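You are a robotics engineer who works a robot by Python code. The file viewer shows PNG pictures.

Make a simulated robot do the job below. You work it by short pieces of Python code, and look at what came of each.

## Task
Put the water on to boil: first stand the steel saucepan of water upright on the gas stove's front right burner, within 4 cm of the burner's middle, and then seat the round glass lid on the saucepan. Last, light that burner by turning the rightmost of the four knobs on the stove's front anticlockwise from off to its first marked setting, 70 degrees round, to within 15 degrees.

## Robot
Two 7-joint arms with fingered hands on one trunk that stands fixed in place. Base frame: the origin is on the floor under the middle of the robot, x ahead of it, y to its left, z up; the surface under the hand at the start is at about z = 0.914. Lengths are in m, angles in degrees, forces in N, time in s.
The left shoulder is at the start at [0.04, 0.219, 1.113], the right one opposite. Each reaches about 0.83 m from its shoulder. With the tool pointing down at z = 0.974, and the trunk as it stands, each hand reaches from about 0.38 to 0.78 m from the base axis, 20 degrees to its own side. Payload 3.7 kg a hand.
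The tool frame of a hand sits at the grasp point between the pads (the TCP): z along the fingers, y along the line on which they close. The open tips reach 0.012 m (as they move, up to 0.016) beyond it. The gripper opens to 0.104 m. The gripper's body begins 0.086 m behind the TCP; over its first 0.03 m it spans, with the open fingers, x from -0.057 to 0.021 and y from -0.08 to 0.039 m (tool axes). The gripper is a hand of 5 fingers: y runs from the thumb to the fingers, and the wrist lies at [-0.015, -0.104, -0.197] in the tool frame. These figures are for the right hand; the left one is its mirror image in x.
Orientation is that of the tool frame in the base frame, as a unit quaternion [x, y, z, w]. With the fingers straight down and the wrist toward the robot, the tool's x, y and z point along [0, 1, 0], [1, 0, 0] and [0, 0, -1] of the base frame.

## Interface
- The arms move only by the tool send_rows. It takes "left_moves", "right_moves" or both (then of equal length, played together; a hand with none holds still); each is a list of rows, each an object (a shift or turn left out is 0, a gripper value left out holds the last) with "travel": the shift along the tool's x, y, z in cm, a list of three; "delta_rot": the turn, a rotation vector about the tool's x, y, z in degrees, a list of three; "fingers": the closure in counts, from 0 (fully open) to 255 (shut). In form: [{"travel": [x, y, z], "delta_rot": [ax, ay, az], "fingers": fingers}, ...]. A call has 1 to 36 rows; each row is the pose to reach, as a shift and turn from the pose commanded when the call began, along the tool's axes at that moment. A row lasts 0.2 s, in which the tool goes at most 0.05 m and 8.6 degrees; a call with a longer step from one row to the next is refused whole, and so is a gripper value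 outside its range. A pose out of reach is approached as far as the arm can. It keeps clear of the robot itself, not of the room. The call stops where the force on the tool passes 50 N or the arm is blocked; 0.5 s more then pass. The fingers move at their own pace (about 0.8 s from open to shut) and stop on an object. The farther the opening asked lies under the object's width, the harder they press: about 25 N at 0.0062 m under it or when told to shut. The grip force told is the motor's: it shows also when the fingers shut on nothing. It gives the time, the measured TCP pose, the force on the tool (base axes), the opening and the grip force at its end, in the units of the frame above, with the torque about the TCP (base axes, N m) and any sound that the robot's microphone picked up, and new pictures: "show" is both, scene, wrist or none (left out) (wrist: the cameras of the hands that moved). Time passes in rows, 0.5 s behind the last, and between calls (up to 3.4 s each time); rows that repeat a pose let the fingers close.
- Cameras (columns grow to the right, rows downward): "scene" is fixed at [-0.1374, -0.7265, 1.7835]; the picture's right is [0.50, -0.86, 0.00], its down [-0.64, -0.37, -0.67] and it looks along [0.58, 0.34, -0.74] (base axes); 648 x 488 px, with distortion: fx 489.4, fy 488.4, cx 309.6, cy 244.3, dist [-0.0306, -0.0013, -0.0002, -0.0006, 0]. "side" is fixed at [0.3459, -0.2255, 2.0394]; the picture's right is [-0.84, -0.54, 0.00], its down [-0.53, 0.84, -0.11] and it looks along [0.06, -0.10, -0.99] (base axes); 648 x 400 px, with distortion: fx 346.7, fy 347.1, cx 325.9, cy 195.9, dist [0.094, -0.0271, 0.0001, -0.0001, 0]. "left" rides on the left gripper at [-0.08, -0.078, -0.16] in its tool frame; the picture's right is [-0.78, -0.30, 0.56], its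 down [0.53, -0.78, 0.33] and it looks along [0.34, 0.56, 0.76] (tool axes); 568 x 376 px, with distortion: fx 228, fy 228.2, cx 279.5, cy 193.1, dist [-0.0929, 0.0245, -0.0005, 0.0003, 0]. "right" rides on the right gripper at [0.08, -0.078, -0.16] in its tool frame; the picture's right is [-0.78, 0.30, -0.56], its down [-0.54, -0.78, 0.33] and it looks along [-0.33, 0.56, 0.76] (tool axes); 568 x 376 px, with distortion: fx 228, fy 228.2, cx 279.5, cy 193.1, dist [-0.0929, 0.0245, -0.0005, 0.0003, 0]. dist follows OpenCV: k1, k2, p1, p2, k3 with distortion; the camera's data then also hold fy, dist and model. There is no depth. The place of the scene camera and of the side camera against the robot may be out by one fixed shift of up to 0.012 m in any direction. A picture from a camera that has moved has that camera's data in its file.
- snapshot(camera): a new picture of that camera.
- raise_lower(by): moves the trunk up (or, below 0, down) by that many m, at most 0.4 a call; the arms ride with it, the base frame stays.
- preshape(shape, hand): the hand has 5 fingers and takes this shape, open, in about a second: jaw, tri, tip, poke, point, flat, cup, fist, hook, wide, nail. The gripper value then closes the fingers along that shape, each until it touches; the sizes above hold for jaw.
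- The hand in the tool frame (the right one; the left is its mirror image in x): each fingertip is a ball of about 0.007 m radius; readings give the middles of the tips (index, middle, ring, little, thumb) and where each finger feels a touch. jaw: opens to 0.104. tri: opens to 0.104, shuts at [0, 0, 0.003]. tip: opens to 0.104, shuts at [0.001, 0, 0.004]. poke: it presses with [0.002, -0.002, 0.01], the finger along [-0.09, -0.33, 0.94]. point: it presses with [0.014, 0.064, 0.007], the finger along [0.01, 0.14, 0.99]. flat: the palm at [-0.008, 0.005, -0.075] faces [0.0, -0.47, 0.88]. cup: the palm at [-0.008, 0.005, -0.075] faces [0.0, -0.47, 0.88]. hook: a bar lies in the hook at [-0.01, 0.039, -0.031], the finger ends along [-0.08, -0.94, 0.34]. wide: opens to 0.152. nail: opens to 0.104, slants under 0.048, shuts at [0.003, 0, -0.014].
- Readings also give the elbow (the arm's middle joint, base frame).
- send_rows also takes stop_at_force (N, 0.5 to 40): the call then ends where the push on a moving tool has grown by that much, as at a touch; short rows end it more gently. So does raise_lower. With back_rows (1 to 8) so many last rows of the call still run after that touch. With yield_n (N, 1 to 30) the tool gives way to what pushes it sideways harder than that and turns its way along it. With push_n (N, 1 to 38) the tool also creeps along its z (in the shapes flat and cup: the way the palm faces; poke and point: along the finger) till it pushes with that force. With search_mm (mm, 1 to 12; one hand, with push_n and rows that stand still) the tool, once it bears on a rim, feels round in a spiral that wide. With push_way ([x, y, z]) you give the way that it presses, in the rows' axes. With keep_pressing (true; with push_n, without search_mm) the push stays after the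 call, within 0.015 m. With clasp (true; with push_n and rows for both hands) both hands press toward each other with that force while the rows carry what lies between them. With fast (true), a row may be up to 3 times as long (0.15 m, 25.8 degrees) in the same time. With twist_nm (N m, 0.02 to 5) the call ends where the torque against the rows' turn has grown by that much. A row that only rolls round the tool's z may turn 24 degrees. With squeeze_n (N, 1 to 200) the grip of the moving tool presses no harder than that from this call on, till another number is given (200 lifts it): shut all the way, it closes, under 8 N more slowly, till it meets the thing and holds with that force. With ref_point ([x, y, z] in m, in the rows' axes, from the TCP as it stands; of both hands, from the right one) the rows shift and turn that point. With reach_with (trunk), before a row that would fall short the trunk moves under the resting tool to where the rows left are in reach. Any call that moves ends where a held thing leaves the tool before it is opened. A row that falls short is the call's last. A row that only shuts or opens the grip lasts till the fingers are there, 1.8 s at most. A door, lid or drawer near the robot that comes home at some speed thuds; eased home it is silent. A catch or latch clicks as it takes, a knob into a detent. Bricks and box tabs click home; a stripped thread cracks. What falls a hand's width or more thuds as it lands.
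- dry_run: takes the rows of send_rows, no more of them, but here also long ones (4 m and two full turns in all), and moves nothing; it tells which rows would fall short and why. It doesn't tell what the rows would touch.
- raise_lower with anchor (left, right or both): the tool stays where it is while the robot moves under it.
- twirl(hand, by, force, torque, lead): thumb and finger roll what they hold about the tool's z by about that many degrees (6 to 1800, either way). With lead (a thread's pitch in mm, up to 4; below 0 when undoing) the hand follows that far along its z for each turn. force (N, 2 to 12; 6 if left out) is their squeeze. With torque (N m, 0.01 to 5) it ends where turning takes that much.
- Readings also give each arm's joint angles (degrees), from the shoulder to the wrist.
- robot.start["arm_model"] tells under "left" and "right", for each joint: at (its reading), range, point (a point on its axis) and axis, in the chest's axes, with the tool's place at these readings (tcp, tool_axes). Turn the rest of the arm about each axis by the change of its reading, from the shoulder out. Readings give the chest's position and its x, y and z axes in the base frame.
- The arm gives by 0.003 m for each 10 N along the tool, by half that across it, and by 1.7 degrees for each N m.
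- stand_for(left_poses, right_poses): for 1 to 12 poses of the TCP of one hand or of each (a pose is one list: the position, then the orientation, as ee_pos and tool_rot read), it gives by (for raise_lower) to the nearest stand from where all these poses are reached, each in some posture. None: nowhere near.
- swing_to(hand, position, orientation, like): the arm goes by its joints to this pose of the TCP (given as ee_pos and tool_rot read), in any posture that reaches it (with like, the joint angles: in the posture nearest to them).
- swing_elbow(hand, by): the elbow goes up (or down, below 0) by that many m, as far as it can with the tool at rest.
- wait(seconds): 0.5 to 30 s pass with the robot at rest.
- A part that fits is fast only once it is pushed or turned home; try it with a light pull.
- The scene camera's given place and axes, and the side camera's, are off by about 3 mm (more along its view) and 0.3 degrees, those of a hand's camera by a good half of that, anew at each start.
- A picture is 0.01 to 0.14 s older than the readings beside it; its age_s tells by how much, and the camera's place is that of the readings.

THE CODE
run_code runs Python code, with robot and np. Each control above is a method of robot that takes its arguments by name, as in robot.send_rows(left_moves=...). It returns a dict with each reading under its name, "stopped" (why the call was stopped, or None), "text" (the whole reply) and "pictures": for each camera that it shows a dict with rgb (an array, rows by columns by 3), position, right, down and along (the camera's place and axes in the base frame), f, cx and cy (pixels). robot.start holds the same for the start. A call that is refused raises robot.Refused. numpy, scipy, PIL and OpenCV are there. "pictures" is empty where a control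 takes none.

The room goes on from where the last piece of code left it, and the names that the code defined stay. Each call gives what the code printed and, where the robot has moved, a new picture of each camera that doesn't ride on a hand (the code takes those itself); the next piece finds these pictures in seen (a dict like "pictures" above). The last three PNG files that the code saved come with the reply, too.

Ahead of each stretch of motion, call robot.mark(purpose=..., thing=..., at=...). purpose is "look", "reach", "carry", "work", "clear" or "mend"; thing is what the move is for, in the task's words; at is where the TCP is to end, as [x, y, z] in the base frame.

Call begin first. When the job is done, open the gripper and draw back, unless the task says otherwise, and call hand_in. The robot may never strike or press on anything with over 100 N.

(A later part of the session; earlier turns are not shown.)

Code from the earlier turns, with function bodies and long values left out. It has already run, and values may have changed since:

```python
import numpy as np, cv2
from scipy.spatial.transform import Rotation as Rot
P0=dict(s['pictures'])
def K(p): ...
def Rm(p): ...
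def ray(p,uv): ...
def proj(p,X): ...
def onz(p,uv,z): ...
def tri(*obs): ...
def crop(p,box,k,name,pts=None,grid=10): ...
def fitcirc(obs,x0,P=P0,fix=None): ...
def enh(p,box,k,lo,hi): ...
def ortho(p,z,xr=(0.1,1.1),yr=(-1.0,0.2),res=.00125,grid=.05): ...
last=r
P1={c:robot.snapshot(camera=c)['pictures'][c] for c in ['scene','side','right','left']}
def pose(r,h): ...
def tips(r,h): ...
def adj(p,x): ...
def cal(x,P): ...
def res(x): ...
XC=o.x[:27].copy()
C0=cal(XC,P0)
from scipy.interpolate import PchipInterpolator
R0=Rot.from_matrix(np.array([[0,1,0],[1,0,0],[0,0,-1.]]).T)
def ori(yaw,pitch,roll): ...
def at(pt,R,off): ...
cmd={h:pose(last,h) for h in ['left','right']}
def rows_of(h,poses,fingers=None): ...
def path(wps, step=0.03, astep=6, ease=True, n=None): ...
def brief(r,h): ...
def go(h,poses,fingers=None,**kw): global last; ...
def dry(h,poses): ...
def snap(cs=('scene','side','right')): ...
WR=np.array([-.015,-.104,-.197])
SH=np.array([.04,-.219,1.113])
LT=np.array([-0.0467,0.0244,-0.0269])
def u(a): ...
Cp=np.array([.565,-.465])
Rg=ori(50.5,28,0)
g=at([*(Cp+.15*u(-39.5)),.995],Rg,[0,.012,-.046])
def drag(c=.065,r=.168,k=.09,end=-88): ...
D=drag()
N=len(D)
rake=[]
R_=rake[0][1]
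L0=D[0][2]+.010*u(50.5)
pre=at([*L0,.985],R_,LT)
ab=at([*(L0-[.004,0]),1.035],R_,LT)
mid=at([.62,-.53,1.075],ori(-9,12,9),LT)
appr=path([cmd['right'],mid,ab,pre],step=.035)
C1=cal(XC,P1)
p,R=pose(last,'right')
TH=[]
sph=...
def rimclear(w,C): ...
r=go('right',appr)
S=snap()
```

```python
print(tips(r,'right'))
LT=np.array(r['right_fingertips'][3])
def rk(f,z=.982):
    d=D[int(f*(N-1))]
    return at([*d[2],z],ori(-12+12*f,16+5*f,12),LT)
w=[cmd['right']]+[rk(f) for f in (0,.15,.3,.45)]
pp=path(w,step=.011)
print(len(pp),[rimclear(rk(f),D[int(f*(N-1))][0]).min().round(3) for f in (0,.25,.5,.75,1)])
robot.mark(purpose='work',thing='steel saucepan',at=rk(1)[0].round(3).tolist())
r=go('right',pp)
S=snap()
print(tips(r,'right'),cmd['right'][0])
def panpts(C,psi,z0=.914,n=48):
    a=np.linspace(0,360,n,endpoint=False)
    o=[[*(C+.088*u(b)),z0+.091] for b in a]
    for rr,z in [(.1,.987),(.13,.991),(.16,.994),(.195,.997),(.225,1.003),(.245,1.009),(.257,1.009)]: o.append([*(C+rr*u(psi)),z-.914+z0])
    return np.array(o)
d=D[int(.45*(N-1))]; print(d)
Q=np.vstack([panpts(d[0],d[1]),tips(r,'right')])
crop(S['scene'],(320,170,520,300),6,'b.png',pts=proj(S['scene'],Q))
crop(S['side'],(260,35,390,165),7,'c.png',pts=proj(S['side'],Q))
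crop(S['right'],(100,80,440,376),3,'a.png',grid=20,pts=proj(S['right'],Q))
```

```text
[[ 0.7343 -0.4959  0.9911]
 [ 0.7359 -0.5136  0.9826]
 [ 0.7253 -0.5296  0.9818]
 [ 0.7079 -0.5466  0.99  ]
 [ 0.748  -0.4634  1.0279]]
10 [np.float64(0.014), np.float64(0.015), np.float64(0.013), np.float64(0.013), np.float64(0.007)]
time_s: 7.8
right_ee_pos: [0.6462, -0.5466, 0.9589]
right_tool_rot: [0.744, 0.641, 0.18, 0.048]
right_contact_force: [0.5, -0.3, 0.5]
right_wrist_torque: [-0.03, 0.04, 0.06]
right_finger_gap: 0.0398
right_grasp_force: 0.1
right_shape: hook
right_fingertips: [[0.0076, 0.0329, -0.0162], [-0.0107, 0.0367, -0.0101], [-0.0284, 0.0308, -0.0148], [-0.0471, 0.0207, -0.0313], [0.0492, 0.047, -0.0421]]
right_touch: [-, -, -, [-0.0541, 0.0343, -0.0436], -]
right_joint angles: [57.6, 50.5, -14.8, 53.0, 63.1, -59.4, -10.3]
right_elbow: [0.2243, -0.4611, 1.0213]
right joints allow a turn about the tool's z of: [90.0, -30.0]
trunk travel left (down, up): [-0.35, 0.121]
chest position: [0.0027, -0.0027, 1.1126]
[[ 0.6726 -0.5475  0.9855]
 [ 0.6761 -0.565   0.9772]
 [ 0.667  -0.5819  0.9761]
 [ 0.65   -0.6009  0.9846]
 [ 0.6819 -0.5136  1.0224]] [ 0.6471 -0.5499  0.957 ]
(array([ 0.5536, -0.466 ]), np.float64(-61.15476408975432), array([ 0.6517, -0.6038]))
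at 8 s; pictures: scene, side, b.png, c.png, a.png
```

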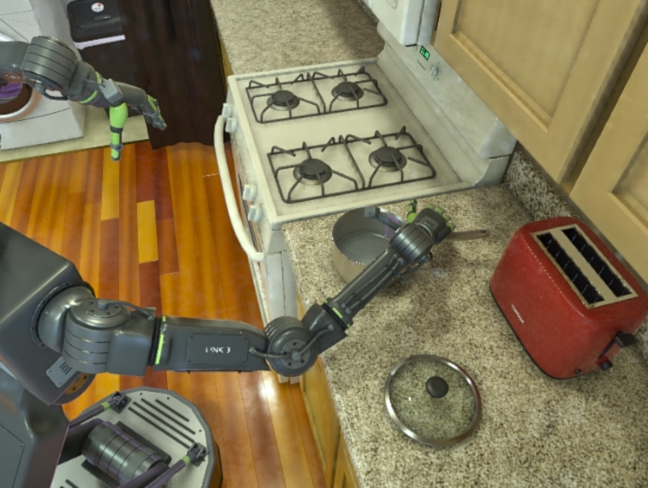

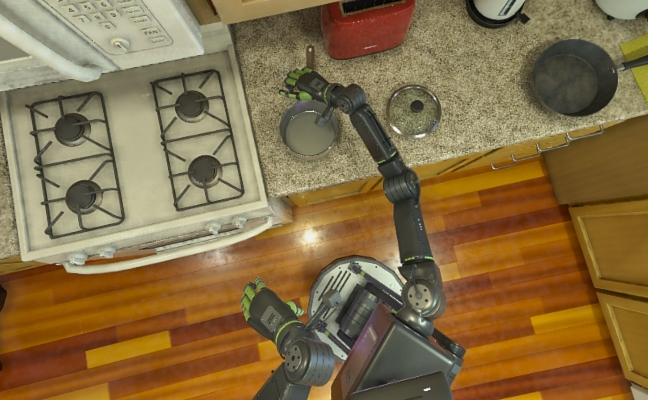

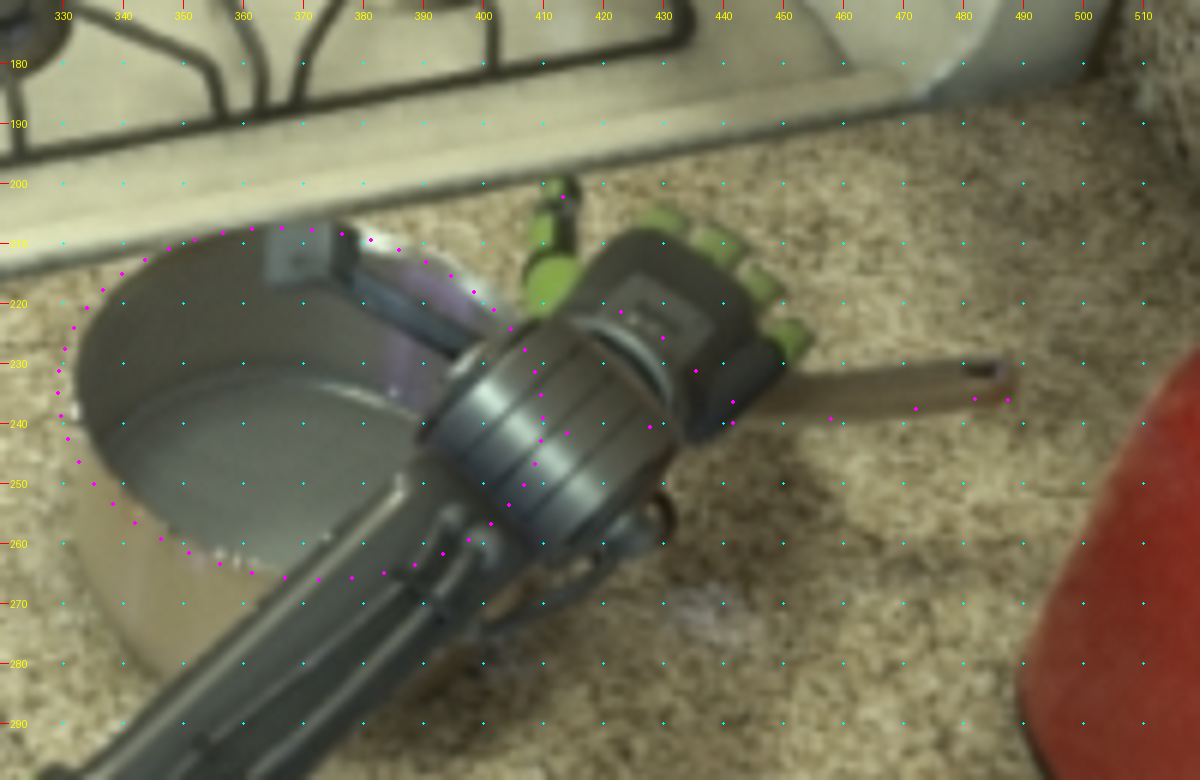

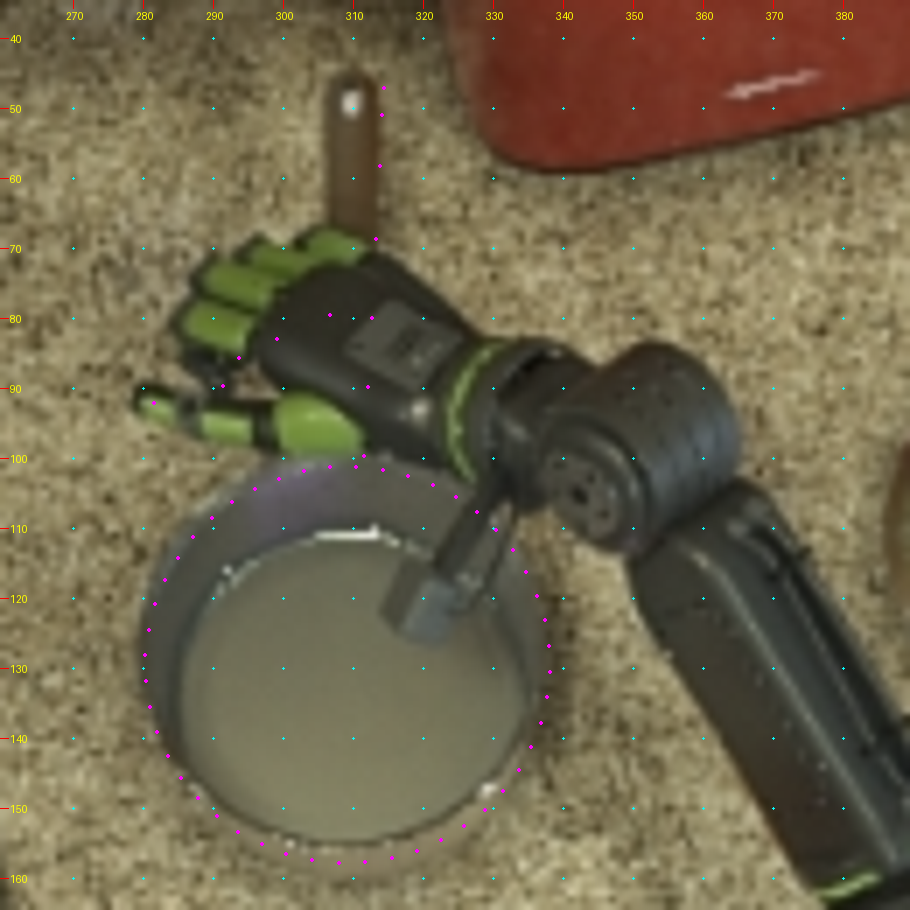

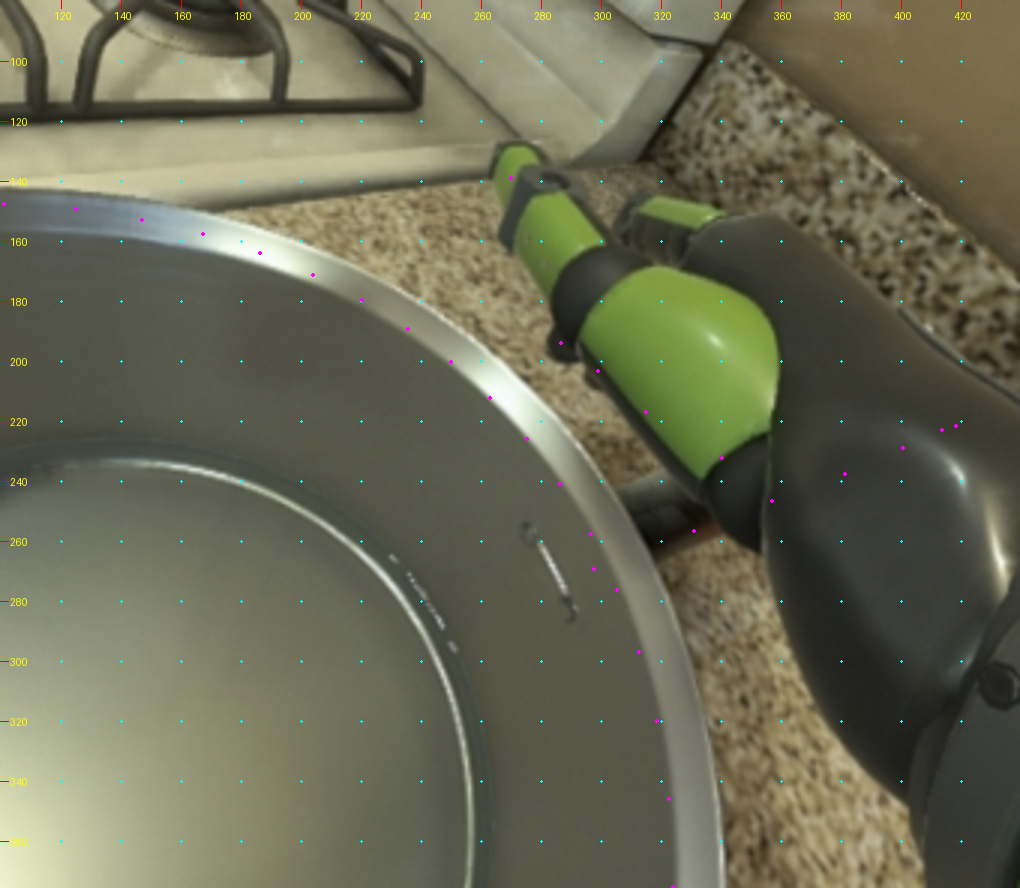

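```python
hole,e=tri((S['scene'],(483,231.3)),(S['side'],(309.7,49))); print('hole',hole,e)
print('tip',onz(S['side'],(309.7,44.3),1.008),onz(S['scene'],(489,233),1.008))
rim2={'scene':[(332,232),(335,221),(345,211.5),(360,207),(380,207.5),(395,213.5),(334,242),(340,251),(349,258)],
'side':[(279,128),(282,115),(290,105.5),(305,99.5),(320,102),(336,119),(337.3,128),(333,143),(322,153.5),(308,156),(294,152.5),(283,142)],
'right':[(110,142.5),(140,144),(180,150.5),(220,166),(260,193),(290,223),(315,262),(333,310),(341,360)]}
print(fitcirc(rim2,[.558,-.469,1.005,.088],P=S))
tb=np.array([[.6556,-.736],[.6267,-.734],[.5984,-.7517],[.4785,-.8743]])
Q=np.array([[*q,z] for q in tb for z in (.92,.96,1.008,1.05,1.09)])
crop(S['side'],(295,0,415,75),10,'a.png',pts=proj(S['side'],Q))
crop(S['scene'],(465,205,575,330),8,'b.png',pts=proj(S['scene'],Q))
crop(C0['right'],(400,160,490,260),8,'c.png',pts=proj(C0['right'],Q))
```

```text
hole [ 0.6863 -0.6782  1.0095] [[-0.0, -0.0], [-0.0, -0.0]]
tip [ 0.6947 -0.6913  1.008 ] [ 0.6896 -0.6911  1.008 ]
(array([ 0.5576, -0.4701,  1.0088,  0.0886]), np.float64(0.0016677134440351927))
at 8 s; pictures: a.png, b.png, c.png
```

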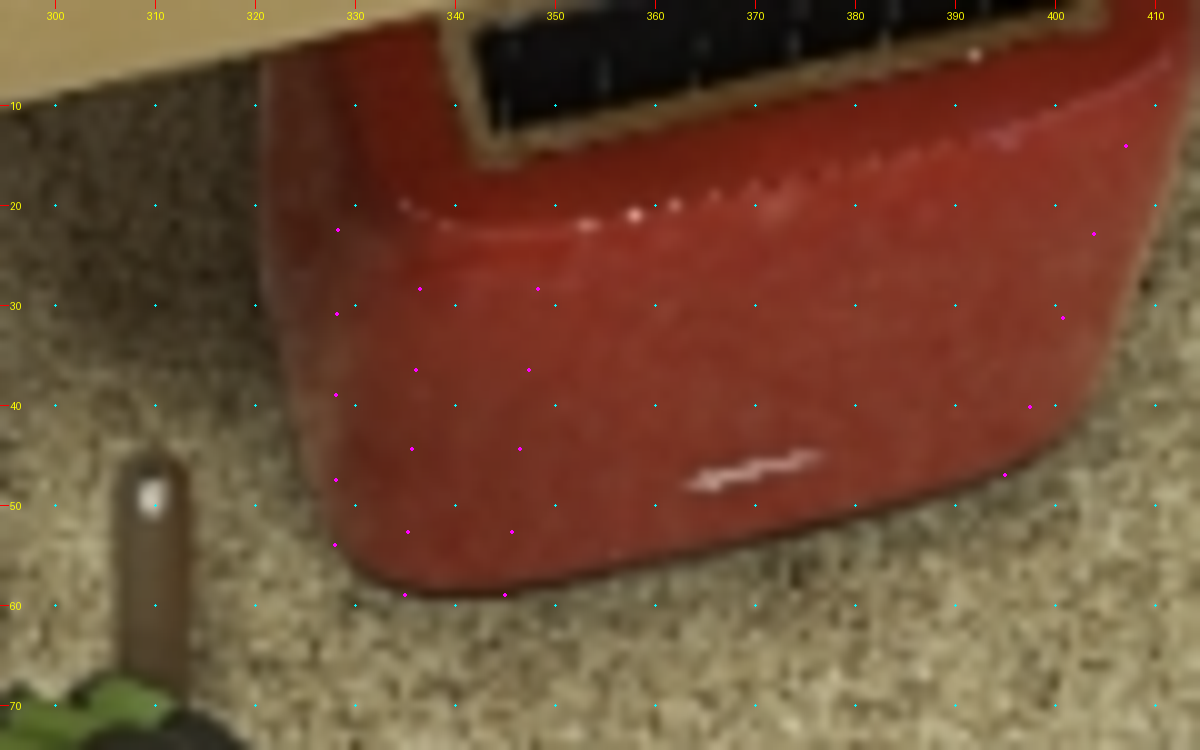

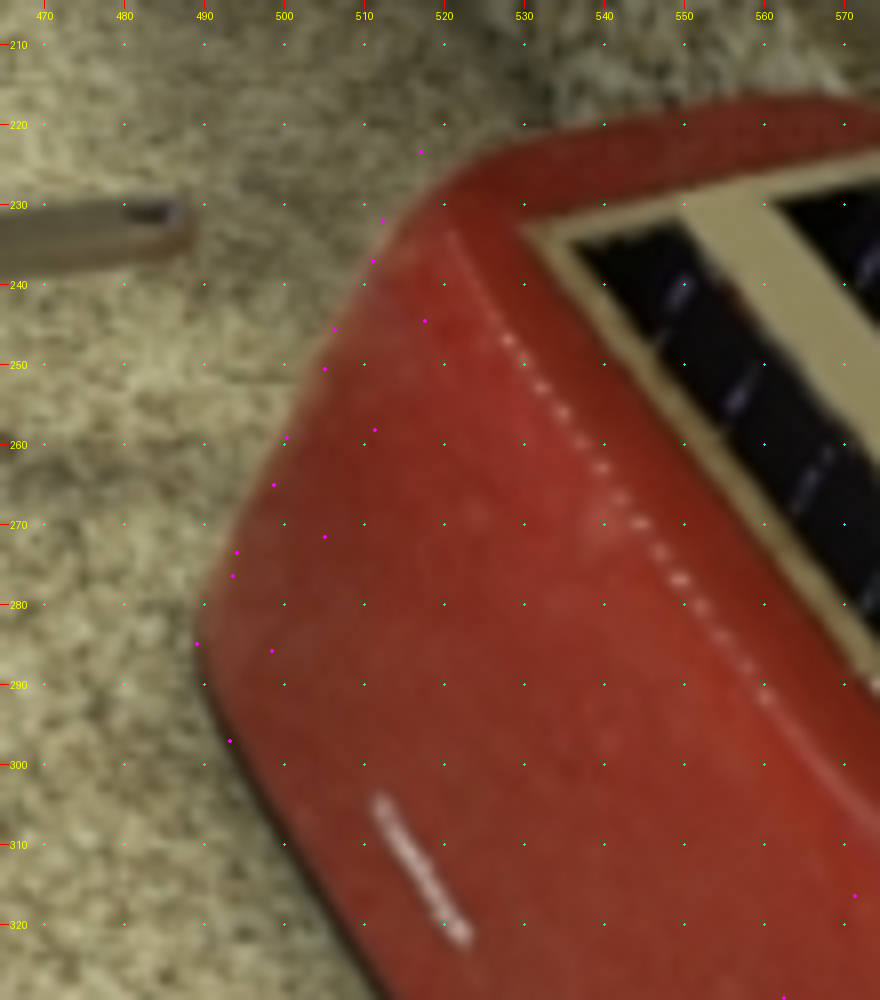

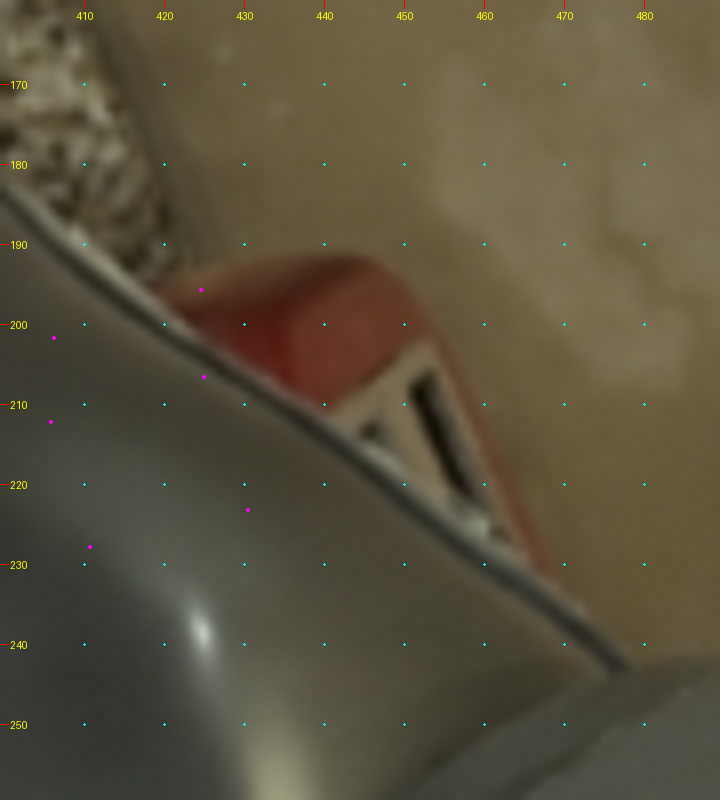

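```python
LT=np.array(r['right_fingertips'][3]); off=np.array([.001,-.0033,-.002])
w=[cmd['right'],at(np.array([.6216,-.609,.985])+off,ori(-4.5,19,13),LT),at(np.array([.592,-.615,.986])+off,ori(-2,20,14),LT),at(np.array([.560,-.629,.986])+off,ori(0,21,14),LT)]
for a,C in zip(w,[(.5576,-.47),(.553,-.47),(.549,-.4695),(.545,-.47)]): print(rimclear((a[0]-off,a[1]),np.array(C)).round(3))
pp=path(w,step=.011)
r=go('right',pp)
S=snap()
print(tips(r,'right'),cmd['right'][0])
Q=np.vstack([panpts(np.array([.545,-.47]),-89),tips(r,'right')])
crop(S['scene'],(320,190,520,330),6,'b.png',pts=proj(S['scene'],Q))
crop(S['side'],(270,35,400,165),7,'c.png',pts=proj(S['side'],Q))
crop(S['right'],(60,60,400,376),3,'a.png',grid=20,pts=proj(S['right'],Q))
```

```text
[0.044 0.058 0.065 0.067 0.043 0.032 0.016 0.013 0.016 0.025 0.081 0.03 ]
[0.028 0.044 0.055 0.061 0.025 0.017 0.013 0.014 0.018 0.032 0.069 0.038]
[0.014 0.032 0.045 0.056 0.016 0.011 0.016 0.015 0.024 0.044 0.067 0.053]
[0.013 0.031 0.047 0.063 0.016 0.012 0.015 0.02  0.042 0.066 0.075 0.077]
time_s: 10.5
right_ee_pos: [0.5507, -0.5753, 0.9616]
right_tool_rot: [0.705, 0.675, 0.214, 0.045]
right_contact_force: [0.5, 0.6, -0.7]
right_wrist_torque: [0.03, 0.02, 0.09]
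right_finger_gap: 0.0398
right_grasp_force: 0.0
right_shape: hook
right_fingertips: [[0.0076, 0.0329, -0.0162], [-0.0107, 0.0367, -0.0101], [-0.0284, 0.0308, -0.0148], [-0.0476, 0.0207, -0.0298], [0.0492, 0.047, -0.0421]]
right_touch: [-, -, -, [-0.0475, 0.0273, -0.0381], -]
right_joint angles: [32.4, 64.2, 0.9, 67.7, 84.3, -59.9, -16.9]
right_elbow: [0.1295, -0.5017, 1.0084]
right joints allow a turn about the tool's z of: [140.0, -40.0]
trunk travel left (down, up): [-0.35, 0.121]
chest position: [0.0021, -0.0028, 1.1119]
[[ 0.5755 -0.5744  0.9897]
 [ 0.5813 -0.5911  0.9811]
 [ 0.5741 -0.6088  0.979 ]
 [ 0.5593 -0.63    0.9844]
 [ 0.5791 -0.541   1.0281]] [ 0.5529 -0.5777  0.9598]
at 10 s; pictures: scene, side, b.png, c.png, a.png
```

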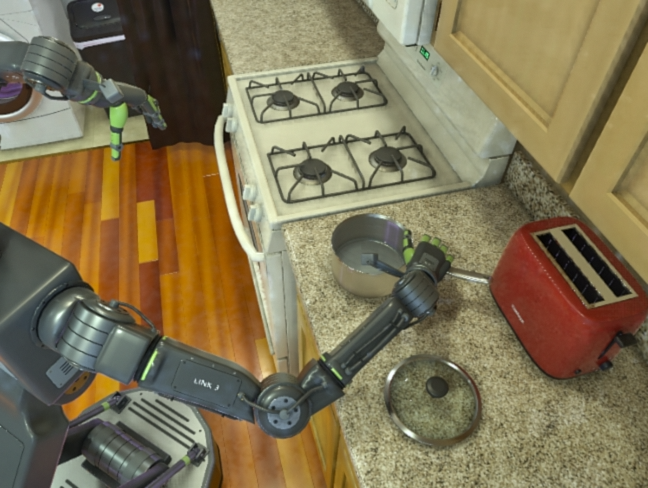

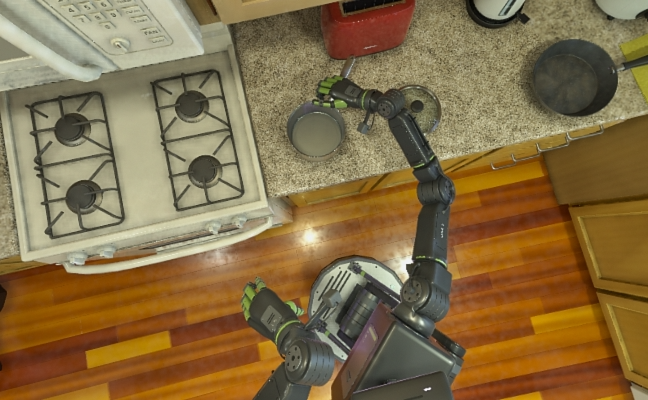

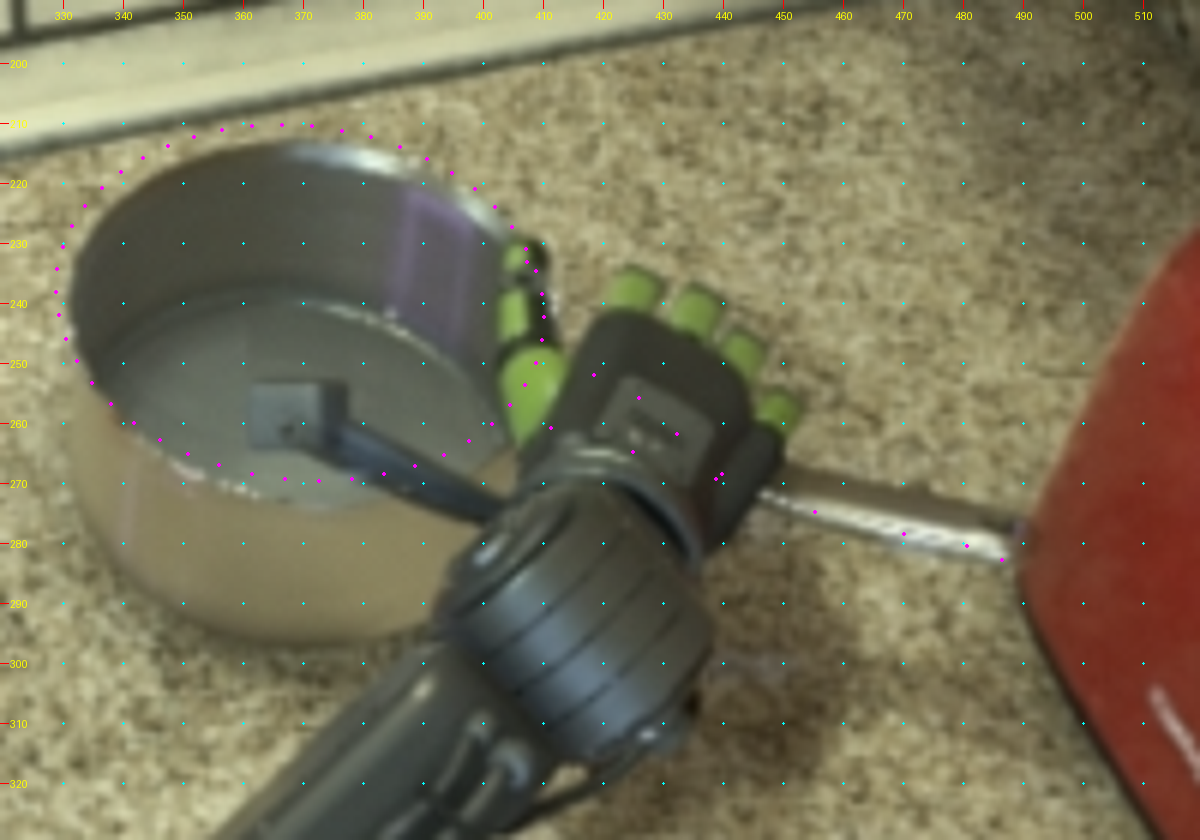

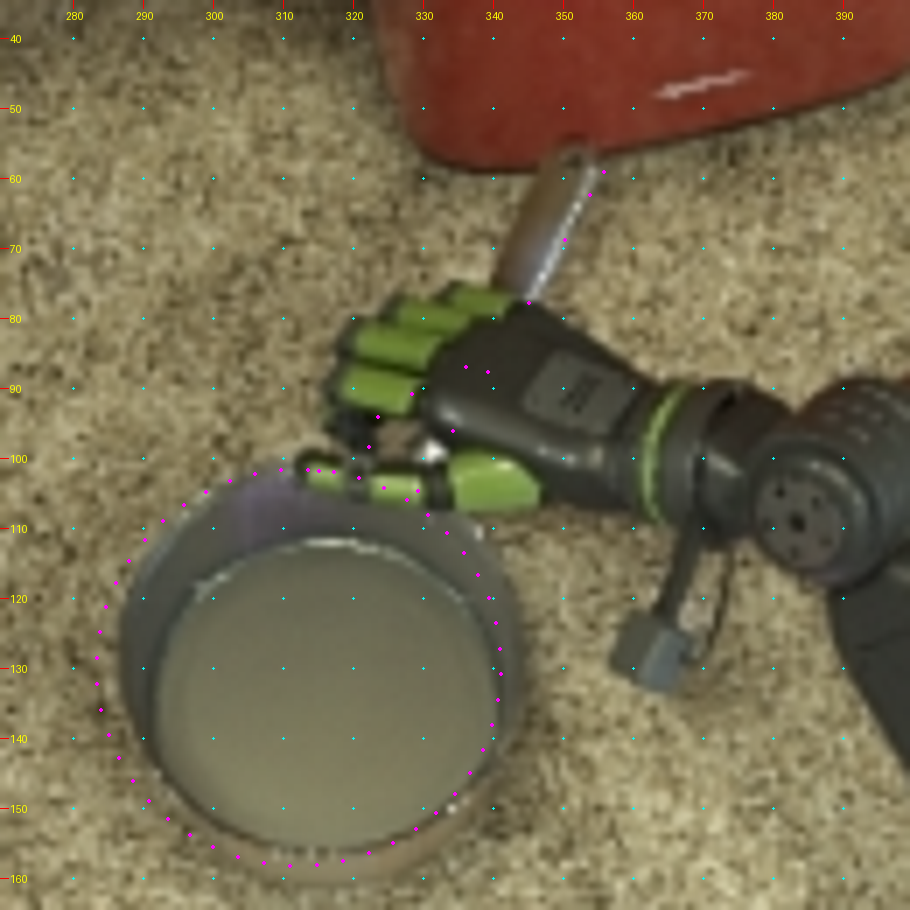

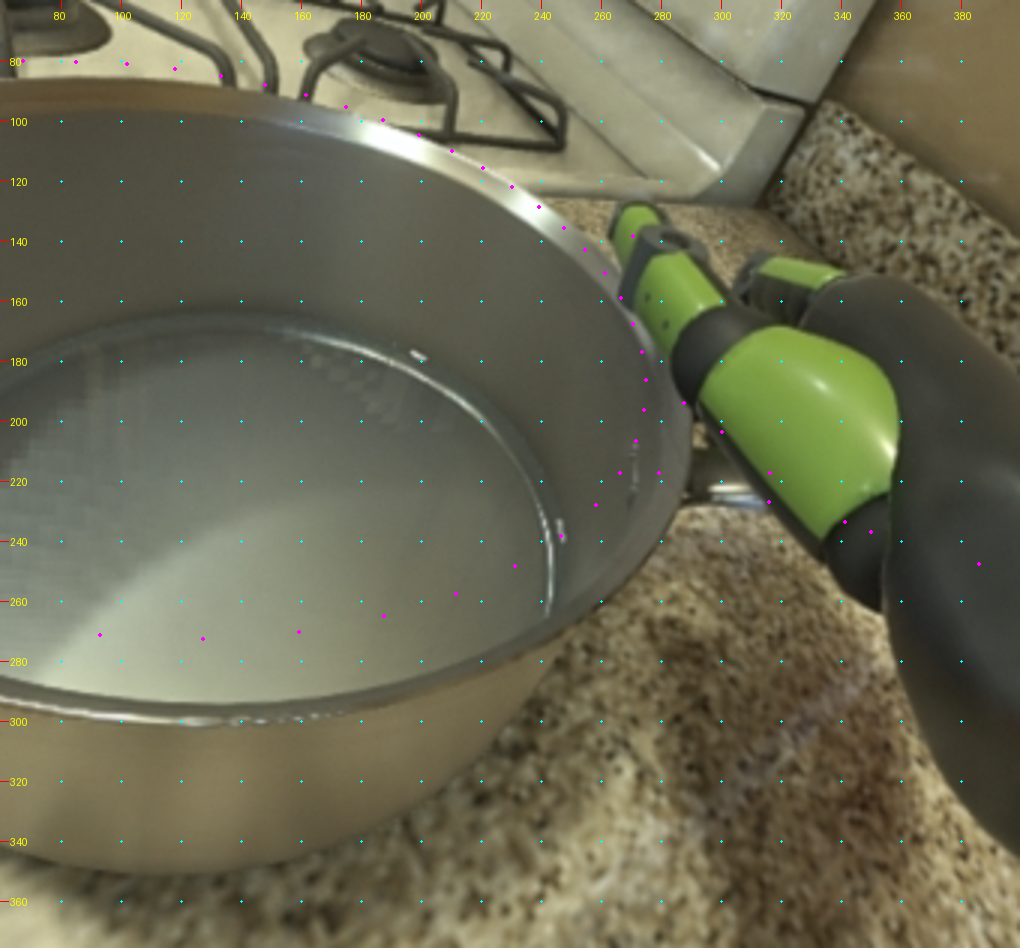

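```python
rim3={'scene':[(331.5,240),(334,230),(344,219.5),(358,214),(372,213.3),(386,216),(398,222.5),(333,249),(339,260),(350,268.5),(362,273),(374,274.3)],
'side':[(286.3,128),(289,116),(297,106.5),(308,101.5),(338,110),(343,120),(344.3,130),(341,143),(332,153),(316,157.3),(302,154),(291,144)],
'right':[(70,85.5),(110,86),(150,91),(190,100.5),(230,119),(258,143),(289,200),(288,222),(277,243),(255,264),(220,284),(170,297.5),(130,301),(90,299.5),(65,295)]}
print(fitcirc(rim3,[.54,-.475,1.005,.088],P=S))
print(fitcirc({'right':rim3['right']},[.54,-.475,1.005,.088],P=S,fix=1.006))
print(tri((S['scene'],(486,278.5)),(S['side'],(351.5,58))))
print([onz(S['side'],uv,z) for uv,z in [((352.5,55),1.008),((340,75),.998),((346.5,77.5),.998)]])
print([onz(S['scene'],uv,z) for uv,z in [((491,280),1.008),((452,270.5),.997),((470,275.3),1.002)]])
print('toaster diff',np.abs(S['scene']['rgb'][220:380,500:640].astype(float)-P0['scene']['rgb'][220:380,500:640]).mean())
a=cv2.cvtColor(S['scene']['rgb'][215:385,510:645],cv2.COLOR_RGB2GRAY).astype(np.float32);b=cv2.cvtColor(P0['scene']['rgb'][215:385,510:645],cv2.COLOR_RGB2GRAY).astype(np.float32)
print(cv2.phaseCorrelate(a,b))
p,R=pose(r,'right'); print('touch',p+R.apply([-0.0475,0.0273,-0.0381]))
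print(r['right_touch'])
```

```text
(array([ 0.5375, -0.4796,  1.0068,  0.0892]), np.float64(0.0016420691793668065))
(array([ 0.5394, -0.48  ,  1.0147,  0.0904]), np.float64(0.0013413631133530333))
(array([ 0.5625, -0.7233,  1.0068]), [[0.3, -0.1], [-0.0, 0.2]])
[array([ 0.565, -0.733,  1.008]), array([ 0.5663, -0.6634,  0.998 ]), array([ 0.545 , -0.6674,  0.998 ])]
[array([ 0.5622, -0.7328,  1.008 ]), array([ 0.5561, -0.6553,  0.997 ]), array([ 0.558 , -0.6919,  1.002 ])]
toaster diff 1.9724702380952381
((0.5256461128801106, -0.020580120604350327), 0.9906756678137759)
touch [ 0.5625 -0.6323  0.9942]
[None, None, None, [-0.0475, 0.0273, -0.0381], None]
at 10 s; pictures: none, as the robot has not moved
```

```python
Cp=np.array([.538,-.480]); psi=-84.2
G=np.array([0,.0244,-.0647])
off=np.array([.002,-.0024,-.0018])
Rg=ori(psi+93,28,6)
gxy=Cp+.150*u(psi)
p,R=pose(r,'right'); print('G now',p+R.apply(G))
sph=[(np.array(t),.008) for t in r['right_fingertips']]+sph[5:]
w1=at(np.array([*(Cp+.135*u(psi)+[.003,0]),1.028])+off,ori(5,24,12),G)
w2=at(np.array([*gxy,1.019])+off,Rg,G)
w3=at(np.array([*gxy,1.002])+off,Rg,G)
pp=path([cmd['right'],w1,w2],step=.012,astep=3.5)
for a in pp+[w3]: print(rimclear((a[0]-off,a[1]),Cp).min().round(3),a[0]-off+a[1].apply(r['right_fingertips'][3]))
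robot.mark(purpose='reach',thing='steel saucepan',at=(w3[0]+[0,0,.006]).round(3).tolist())
r=go('right',pp)
r=go('right',path([w2,w3],n=8,ease=False),stop_at_force=2.5)
p,R=pose(r,'right'); print('G now',p+R.apply(G))
S=snap()
Q=np.vstack([panpts(Cp,psi),tips(r,'right')])
crop(S['scene'],(320,190,520,330),6,'b.png',pts=proj(S['scene'],Q))
crop(S['side'],(270,35,400,165),7,'c.png',pts=proj(S['side'],Q))
crop(S['right'],(60,60,400,376),3,'a.png',grid=20,pts=proj(S['right'],Q))
```

```text
G now [ 0.55   -0.592   1.0287]
0.01 [ 0.5614 -0.6341  0.9844]
0.011 [ 0.5648 -0.6417  0.9848]
0.012 [ 0.5681 -0.6505  0.9853]
0.013 [ 0.5705 -0.6583  0.9853]
0.012 [ 0.5721 -0.6651  0.9838]
0.01 [ 0.5727 -0.669   0.9824]
0.009 [ 0.5728 -0.6706  0.9817]
0.006 [ 0.5728 -0.6706  0.9647]
time_s: 12.2
right_ee_pos: [0.5628, -0.6211, 0.9503]
right_tool_rot: [0.639, 0.728, 0.216, 0.117]
right_contact_force: [-0.4, -0.2, 1.0]
right_wrist_torque: [-0.04, -0.01, 0.04]
right_finger_gap: 0.0398
right_grasp_force: 0.0
right_shape: hook
right_fingertips: [[0.0076, 0.0329, -0.0162], [-0.0107, 0.0367, -0.0101], [-0.0284, 0.0308, -0.0148], [-0.0476, 0.0207, -0.0298], [0.0492, 0.047, -0.0421]]
right_joint angles: [42.5, 59.8, 1.6, 49.2, 89.9, -62.8, -47.4]
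right_elbow: [0.1618, -0.4931, 1.0115]
right joints allow a turn about the tool's z of: [140.0, -20.0]
trunk travel left (down, up): [-0.35, 0.121]
chest position: [0.0018, -0.003, 1.1119]
time_s: 14.1
right_ee_pos: [0.5624, -0.6222, 0.9431]
right_tool_rot: [0.64, 0.729, 0.215, 0.117]
right_contact_force: [0.1, 0.1, 1.2]
right_wrist_torque: [-0.03, 0.0, -0.03]
right_finger_gap: 0.0398
right_grasp_force: 0.0
right_shape: hook
right_fingertips: [[0.0076, 0.0329, -0.0162], [-0.0107, 0.0367, -0.0101], [-0.0284, 0.0308, -0.0148], [-0.0456, 0.021, -0.0305], [0.0492, 0.0483, -0.042]]
right_touch: [-, -, -, [-0.0509, 0.0273, -0.0634], [0.0357, 0.0171, -0.0522]]
right_joint angles: [41.7, 59.3, 2.0, 48.6, 90.1, -62.3, -48.5]
right_elbow: [0.1606, -0.4924, 1.0051]
right joints allow a turn about the tool's z of: [140.0, -20.0]
trunk travel left (down, up): [-0.35, 0.122]
chest position: [0.0018, -0.0028, 1.1119]
stopped in row 7 (right hand): the force on the tool changed by as much as was asked; the commanded pose now lies on the row's line, as far along as the tool got
G now [ 0.5551 -0.6306  1.0113]
at 14 s; pictures: scene, side, b.png, c.png, a.png
```

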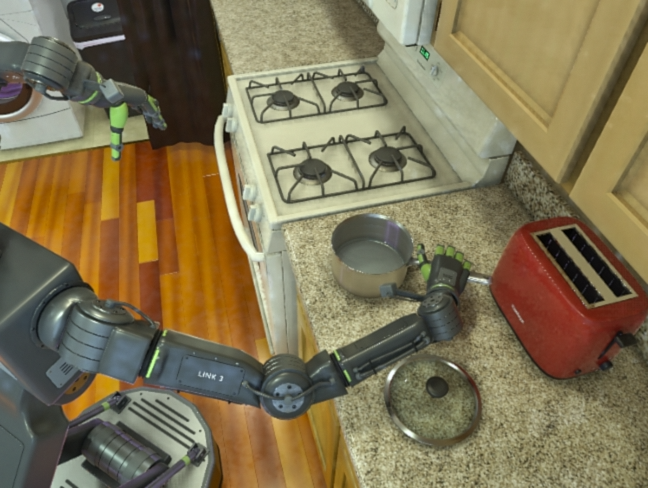

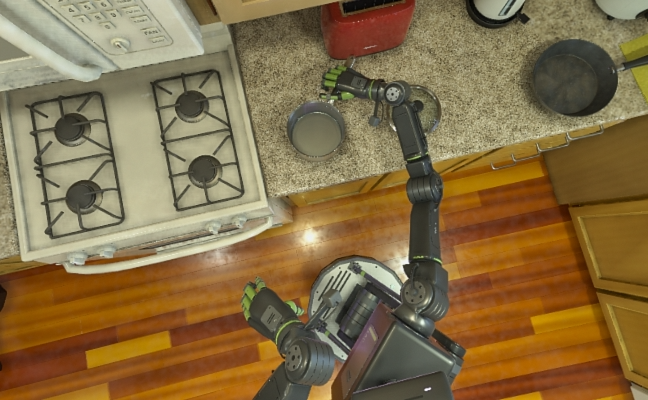

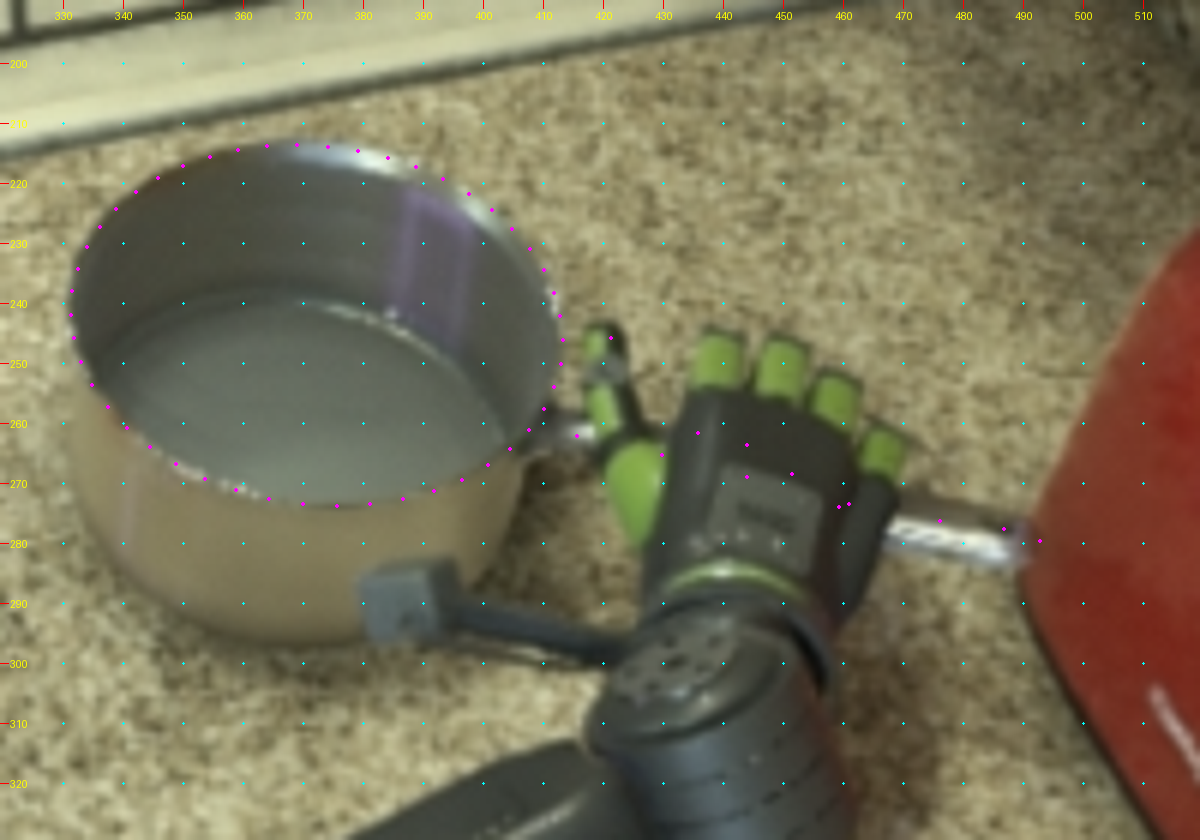

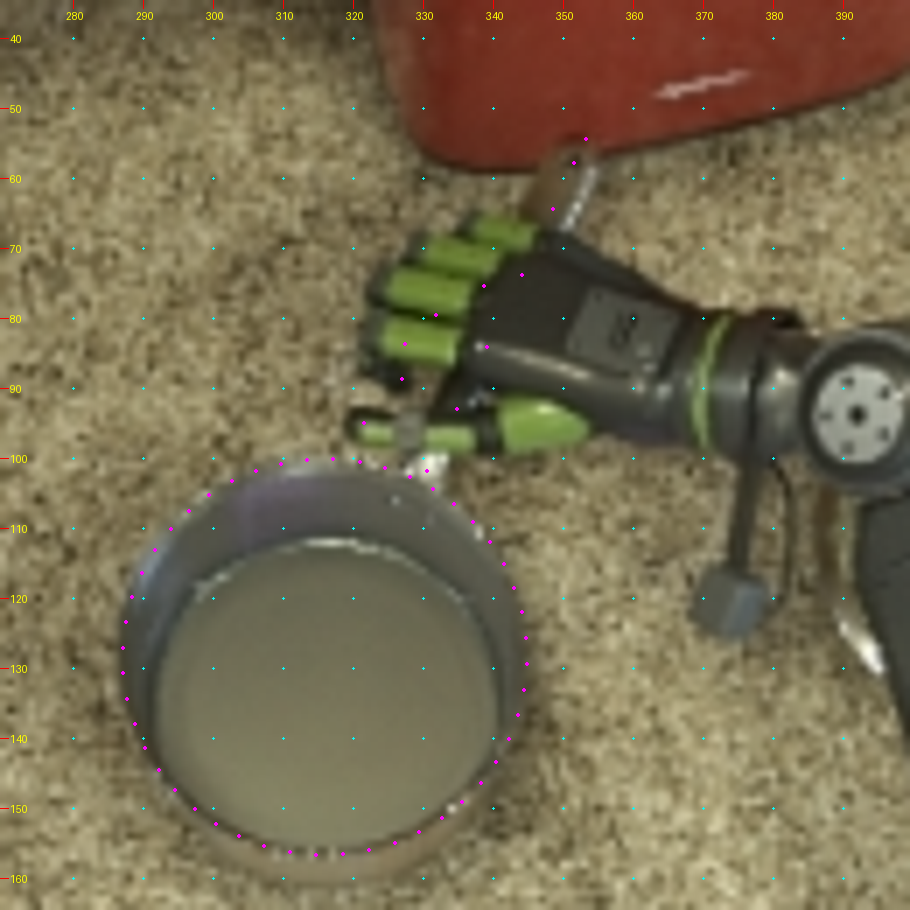

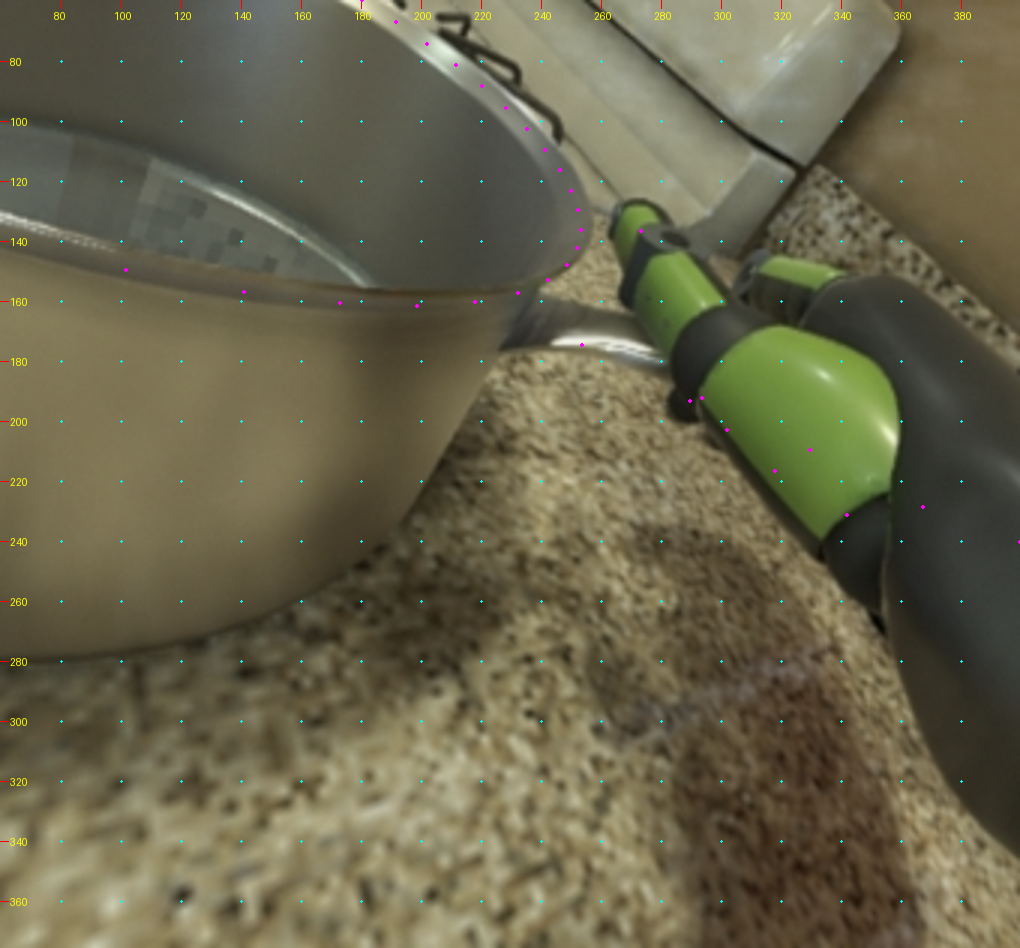

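```python
p,R=cmd['right']
fw=np.array([*u(psi+93),0])
pp=[(p+fw*d,R) for d in (.002,.004,.005,.005,.005,.005)]
r=go('right',pp,fingers=[50,110,170,230,255,255])
S=snap()
Q=np.vstack([panpts(Cp,psi),tips(r,'right')])
crop(S['scene'],(320,190,520,330),6,'b.png',pts=proj(S['scene'],Q))
crop(S['side'],(270,35,400,165),7,'c.png',pts=proj(S['side'],Q))
crop(S['right'],(60,60,400,376),3,'a.png',grid=20,pts=proj(S['right'],Q))
def an(t):
    d=np.array(t)-[-.008,.005,-.075]; return np.array([t[0],d@[0,.88,.47],d@[0,-.47,.88]])
print([an(t) for t in r['right_fingertips']]); print([an(t) if t else None for t in r.get('right_touch',[])])
```

```text
time_s: 16.0
right_ee_pos: [0.5672, -0.6209, 0.9415]
right_tool_rot: [0.64, 0.729, 0.215, 0.117]
right_contact_force: [-0.1, 0.1, 0.3]
right_mean force: [0.13, -0.11, 0.63]
right_wrist_torque: [-0.04, 0.0, 0.0]
right_finger_gap: 0.0274
right_grasp_force: 11.2
right_shape: hook
right_fingertips: [[0.0083, 0.0166, -0.0277], [-0.0106, 0.0178, -0.0215], [-0.0278, 0.016, -0.0261], [-0.0449, 0.0117, -0.0373], [0.0404, 0.0525, -0.0434]]
right_touch: [-, -, -, [-0.0515, 0.023, -0.0647], -]
right_joint angles: [43.4, 58.7, 1.2, 47.5, 89.5, -62.4, -48.8]
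right_elbow: [0.1661, -0.4875, 1.009]
right joints allow a turn about the tool's z of: [140.0, -10.0]
trunk travel left (down, up): [-0.35, 0.122]
chest position: [0.0019, -0.0028, 1.1119]
[array([0.0083, 0.0324, 0.0362]), array([-0.0106,  0.0364,  0.0411]), array([-0.0278,  0.0327,  0.0379]), array([-0.0449,  0.0236,  0.03  ]), array([0.0404, 0.0567, 0.0055])]
[None, None, None, array([-0.0515,  0.0207,  0.0006]), None]
at 16 s; pictures: scene, side, b.png, c.png, a.png
```

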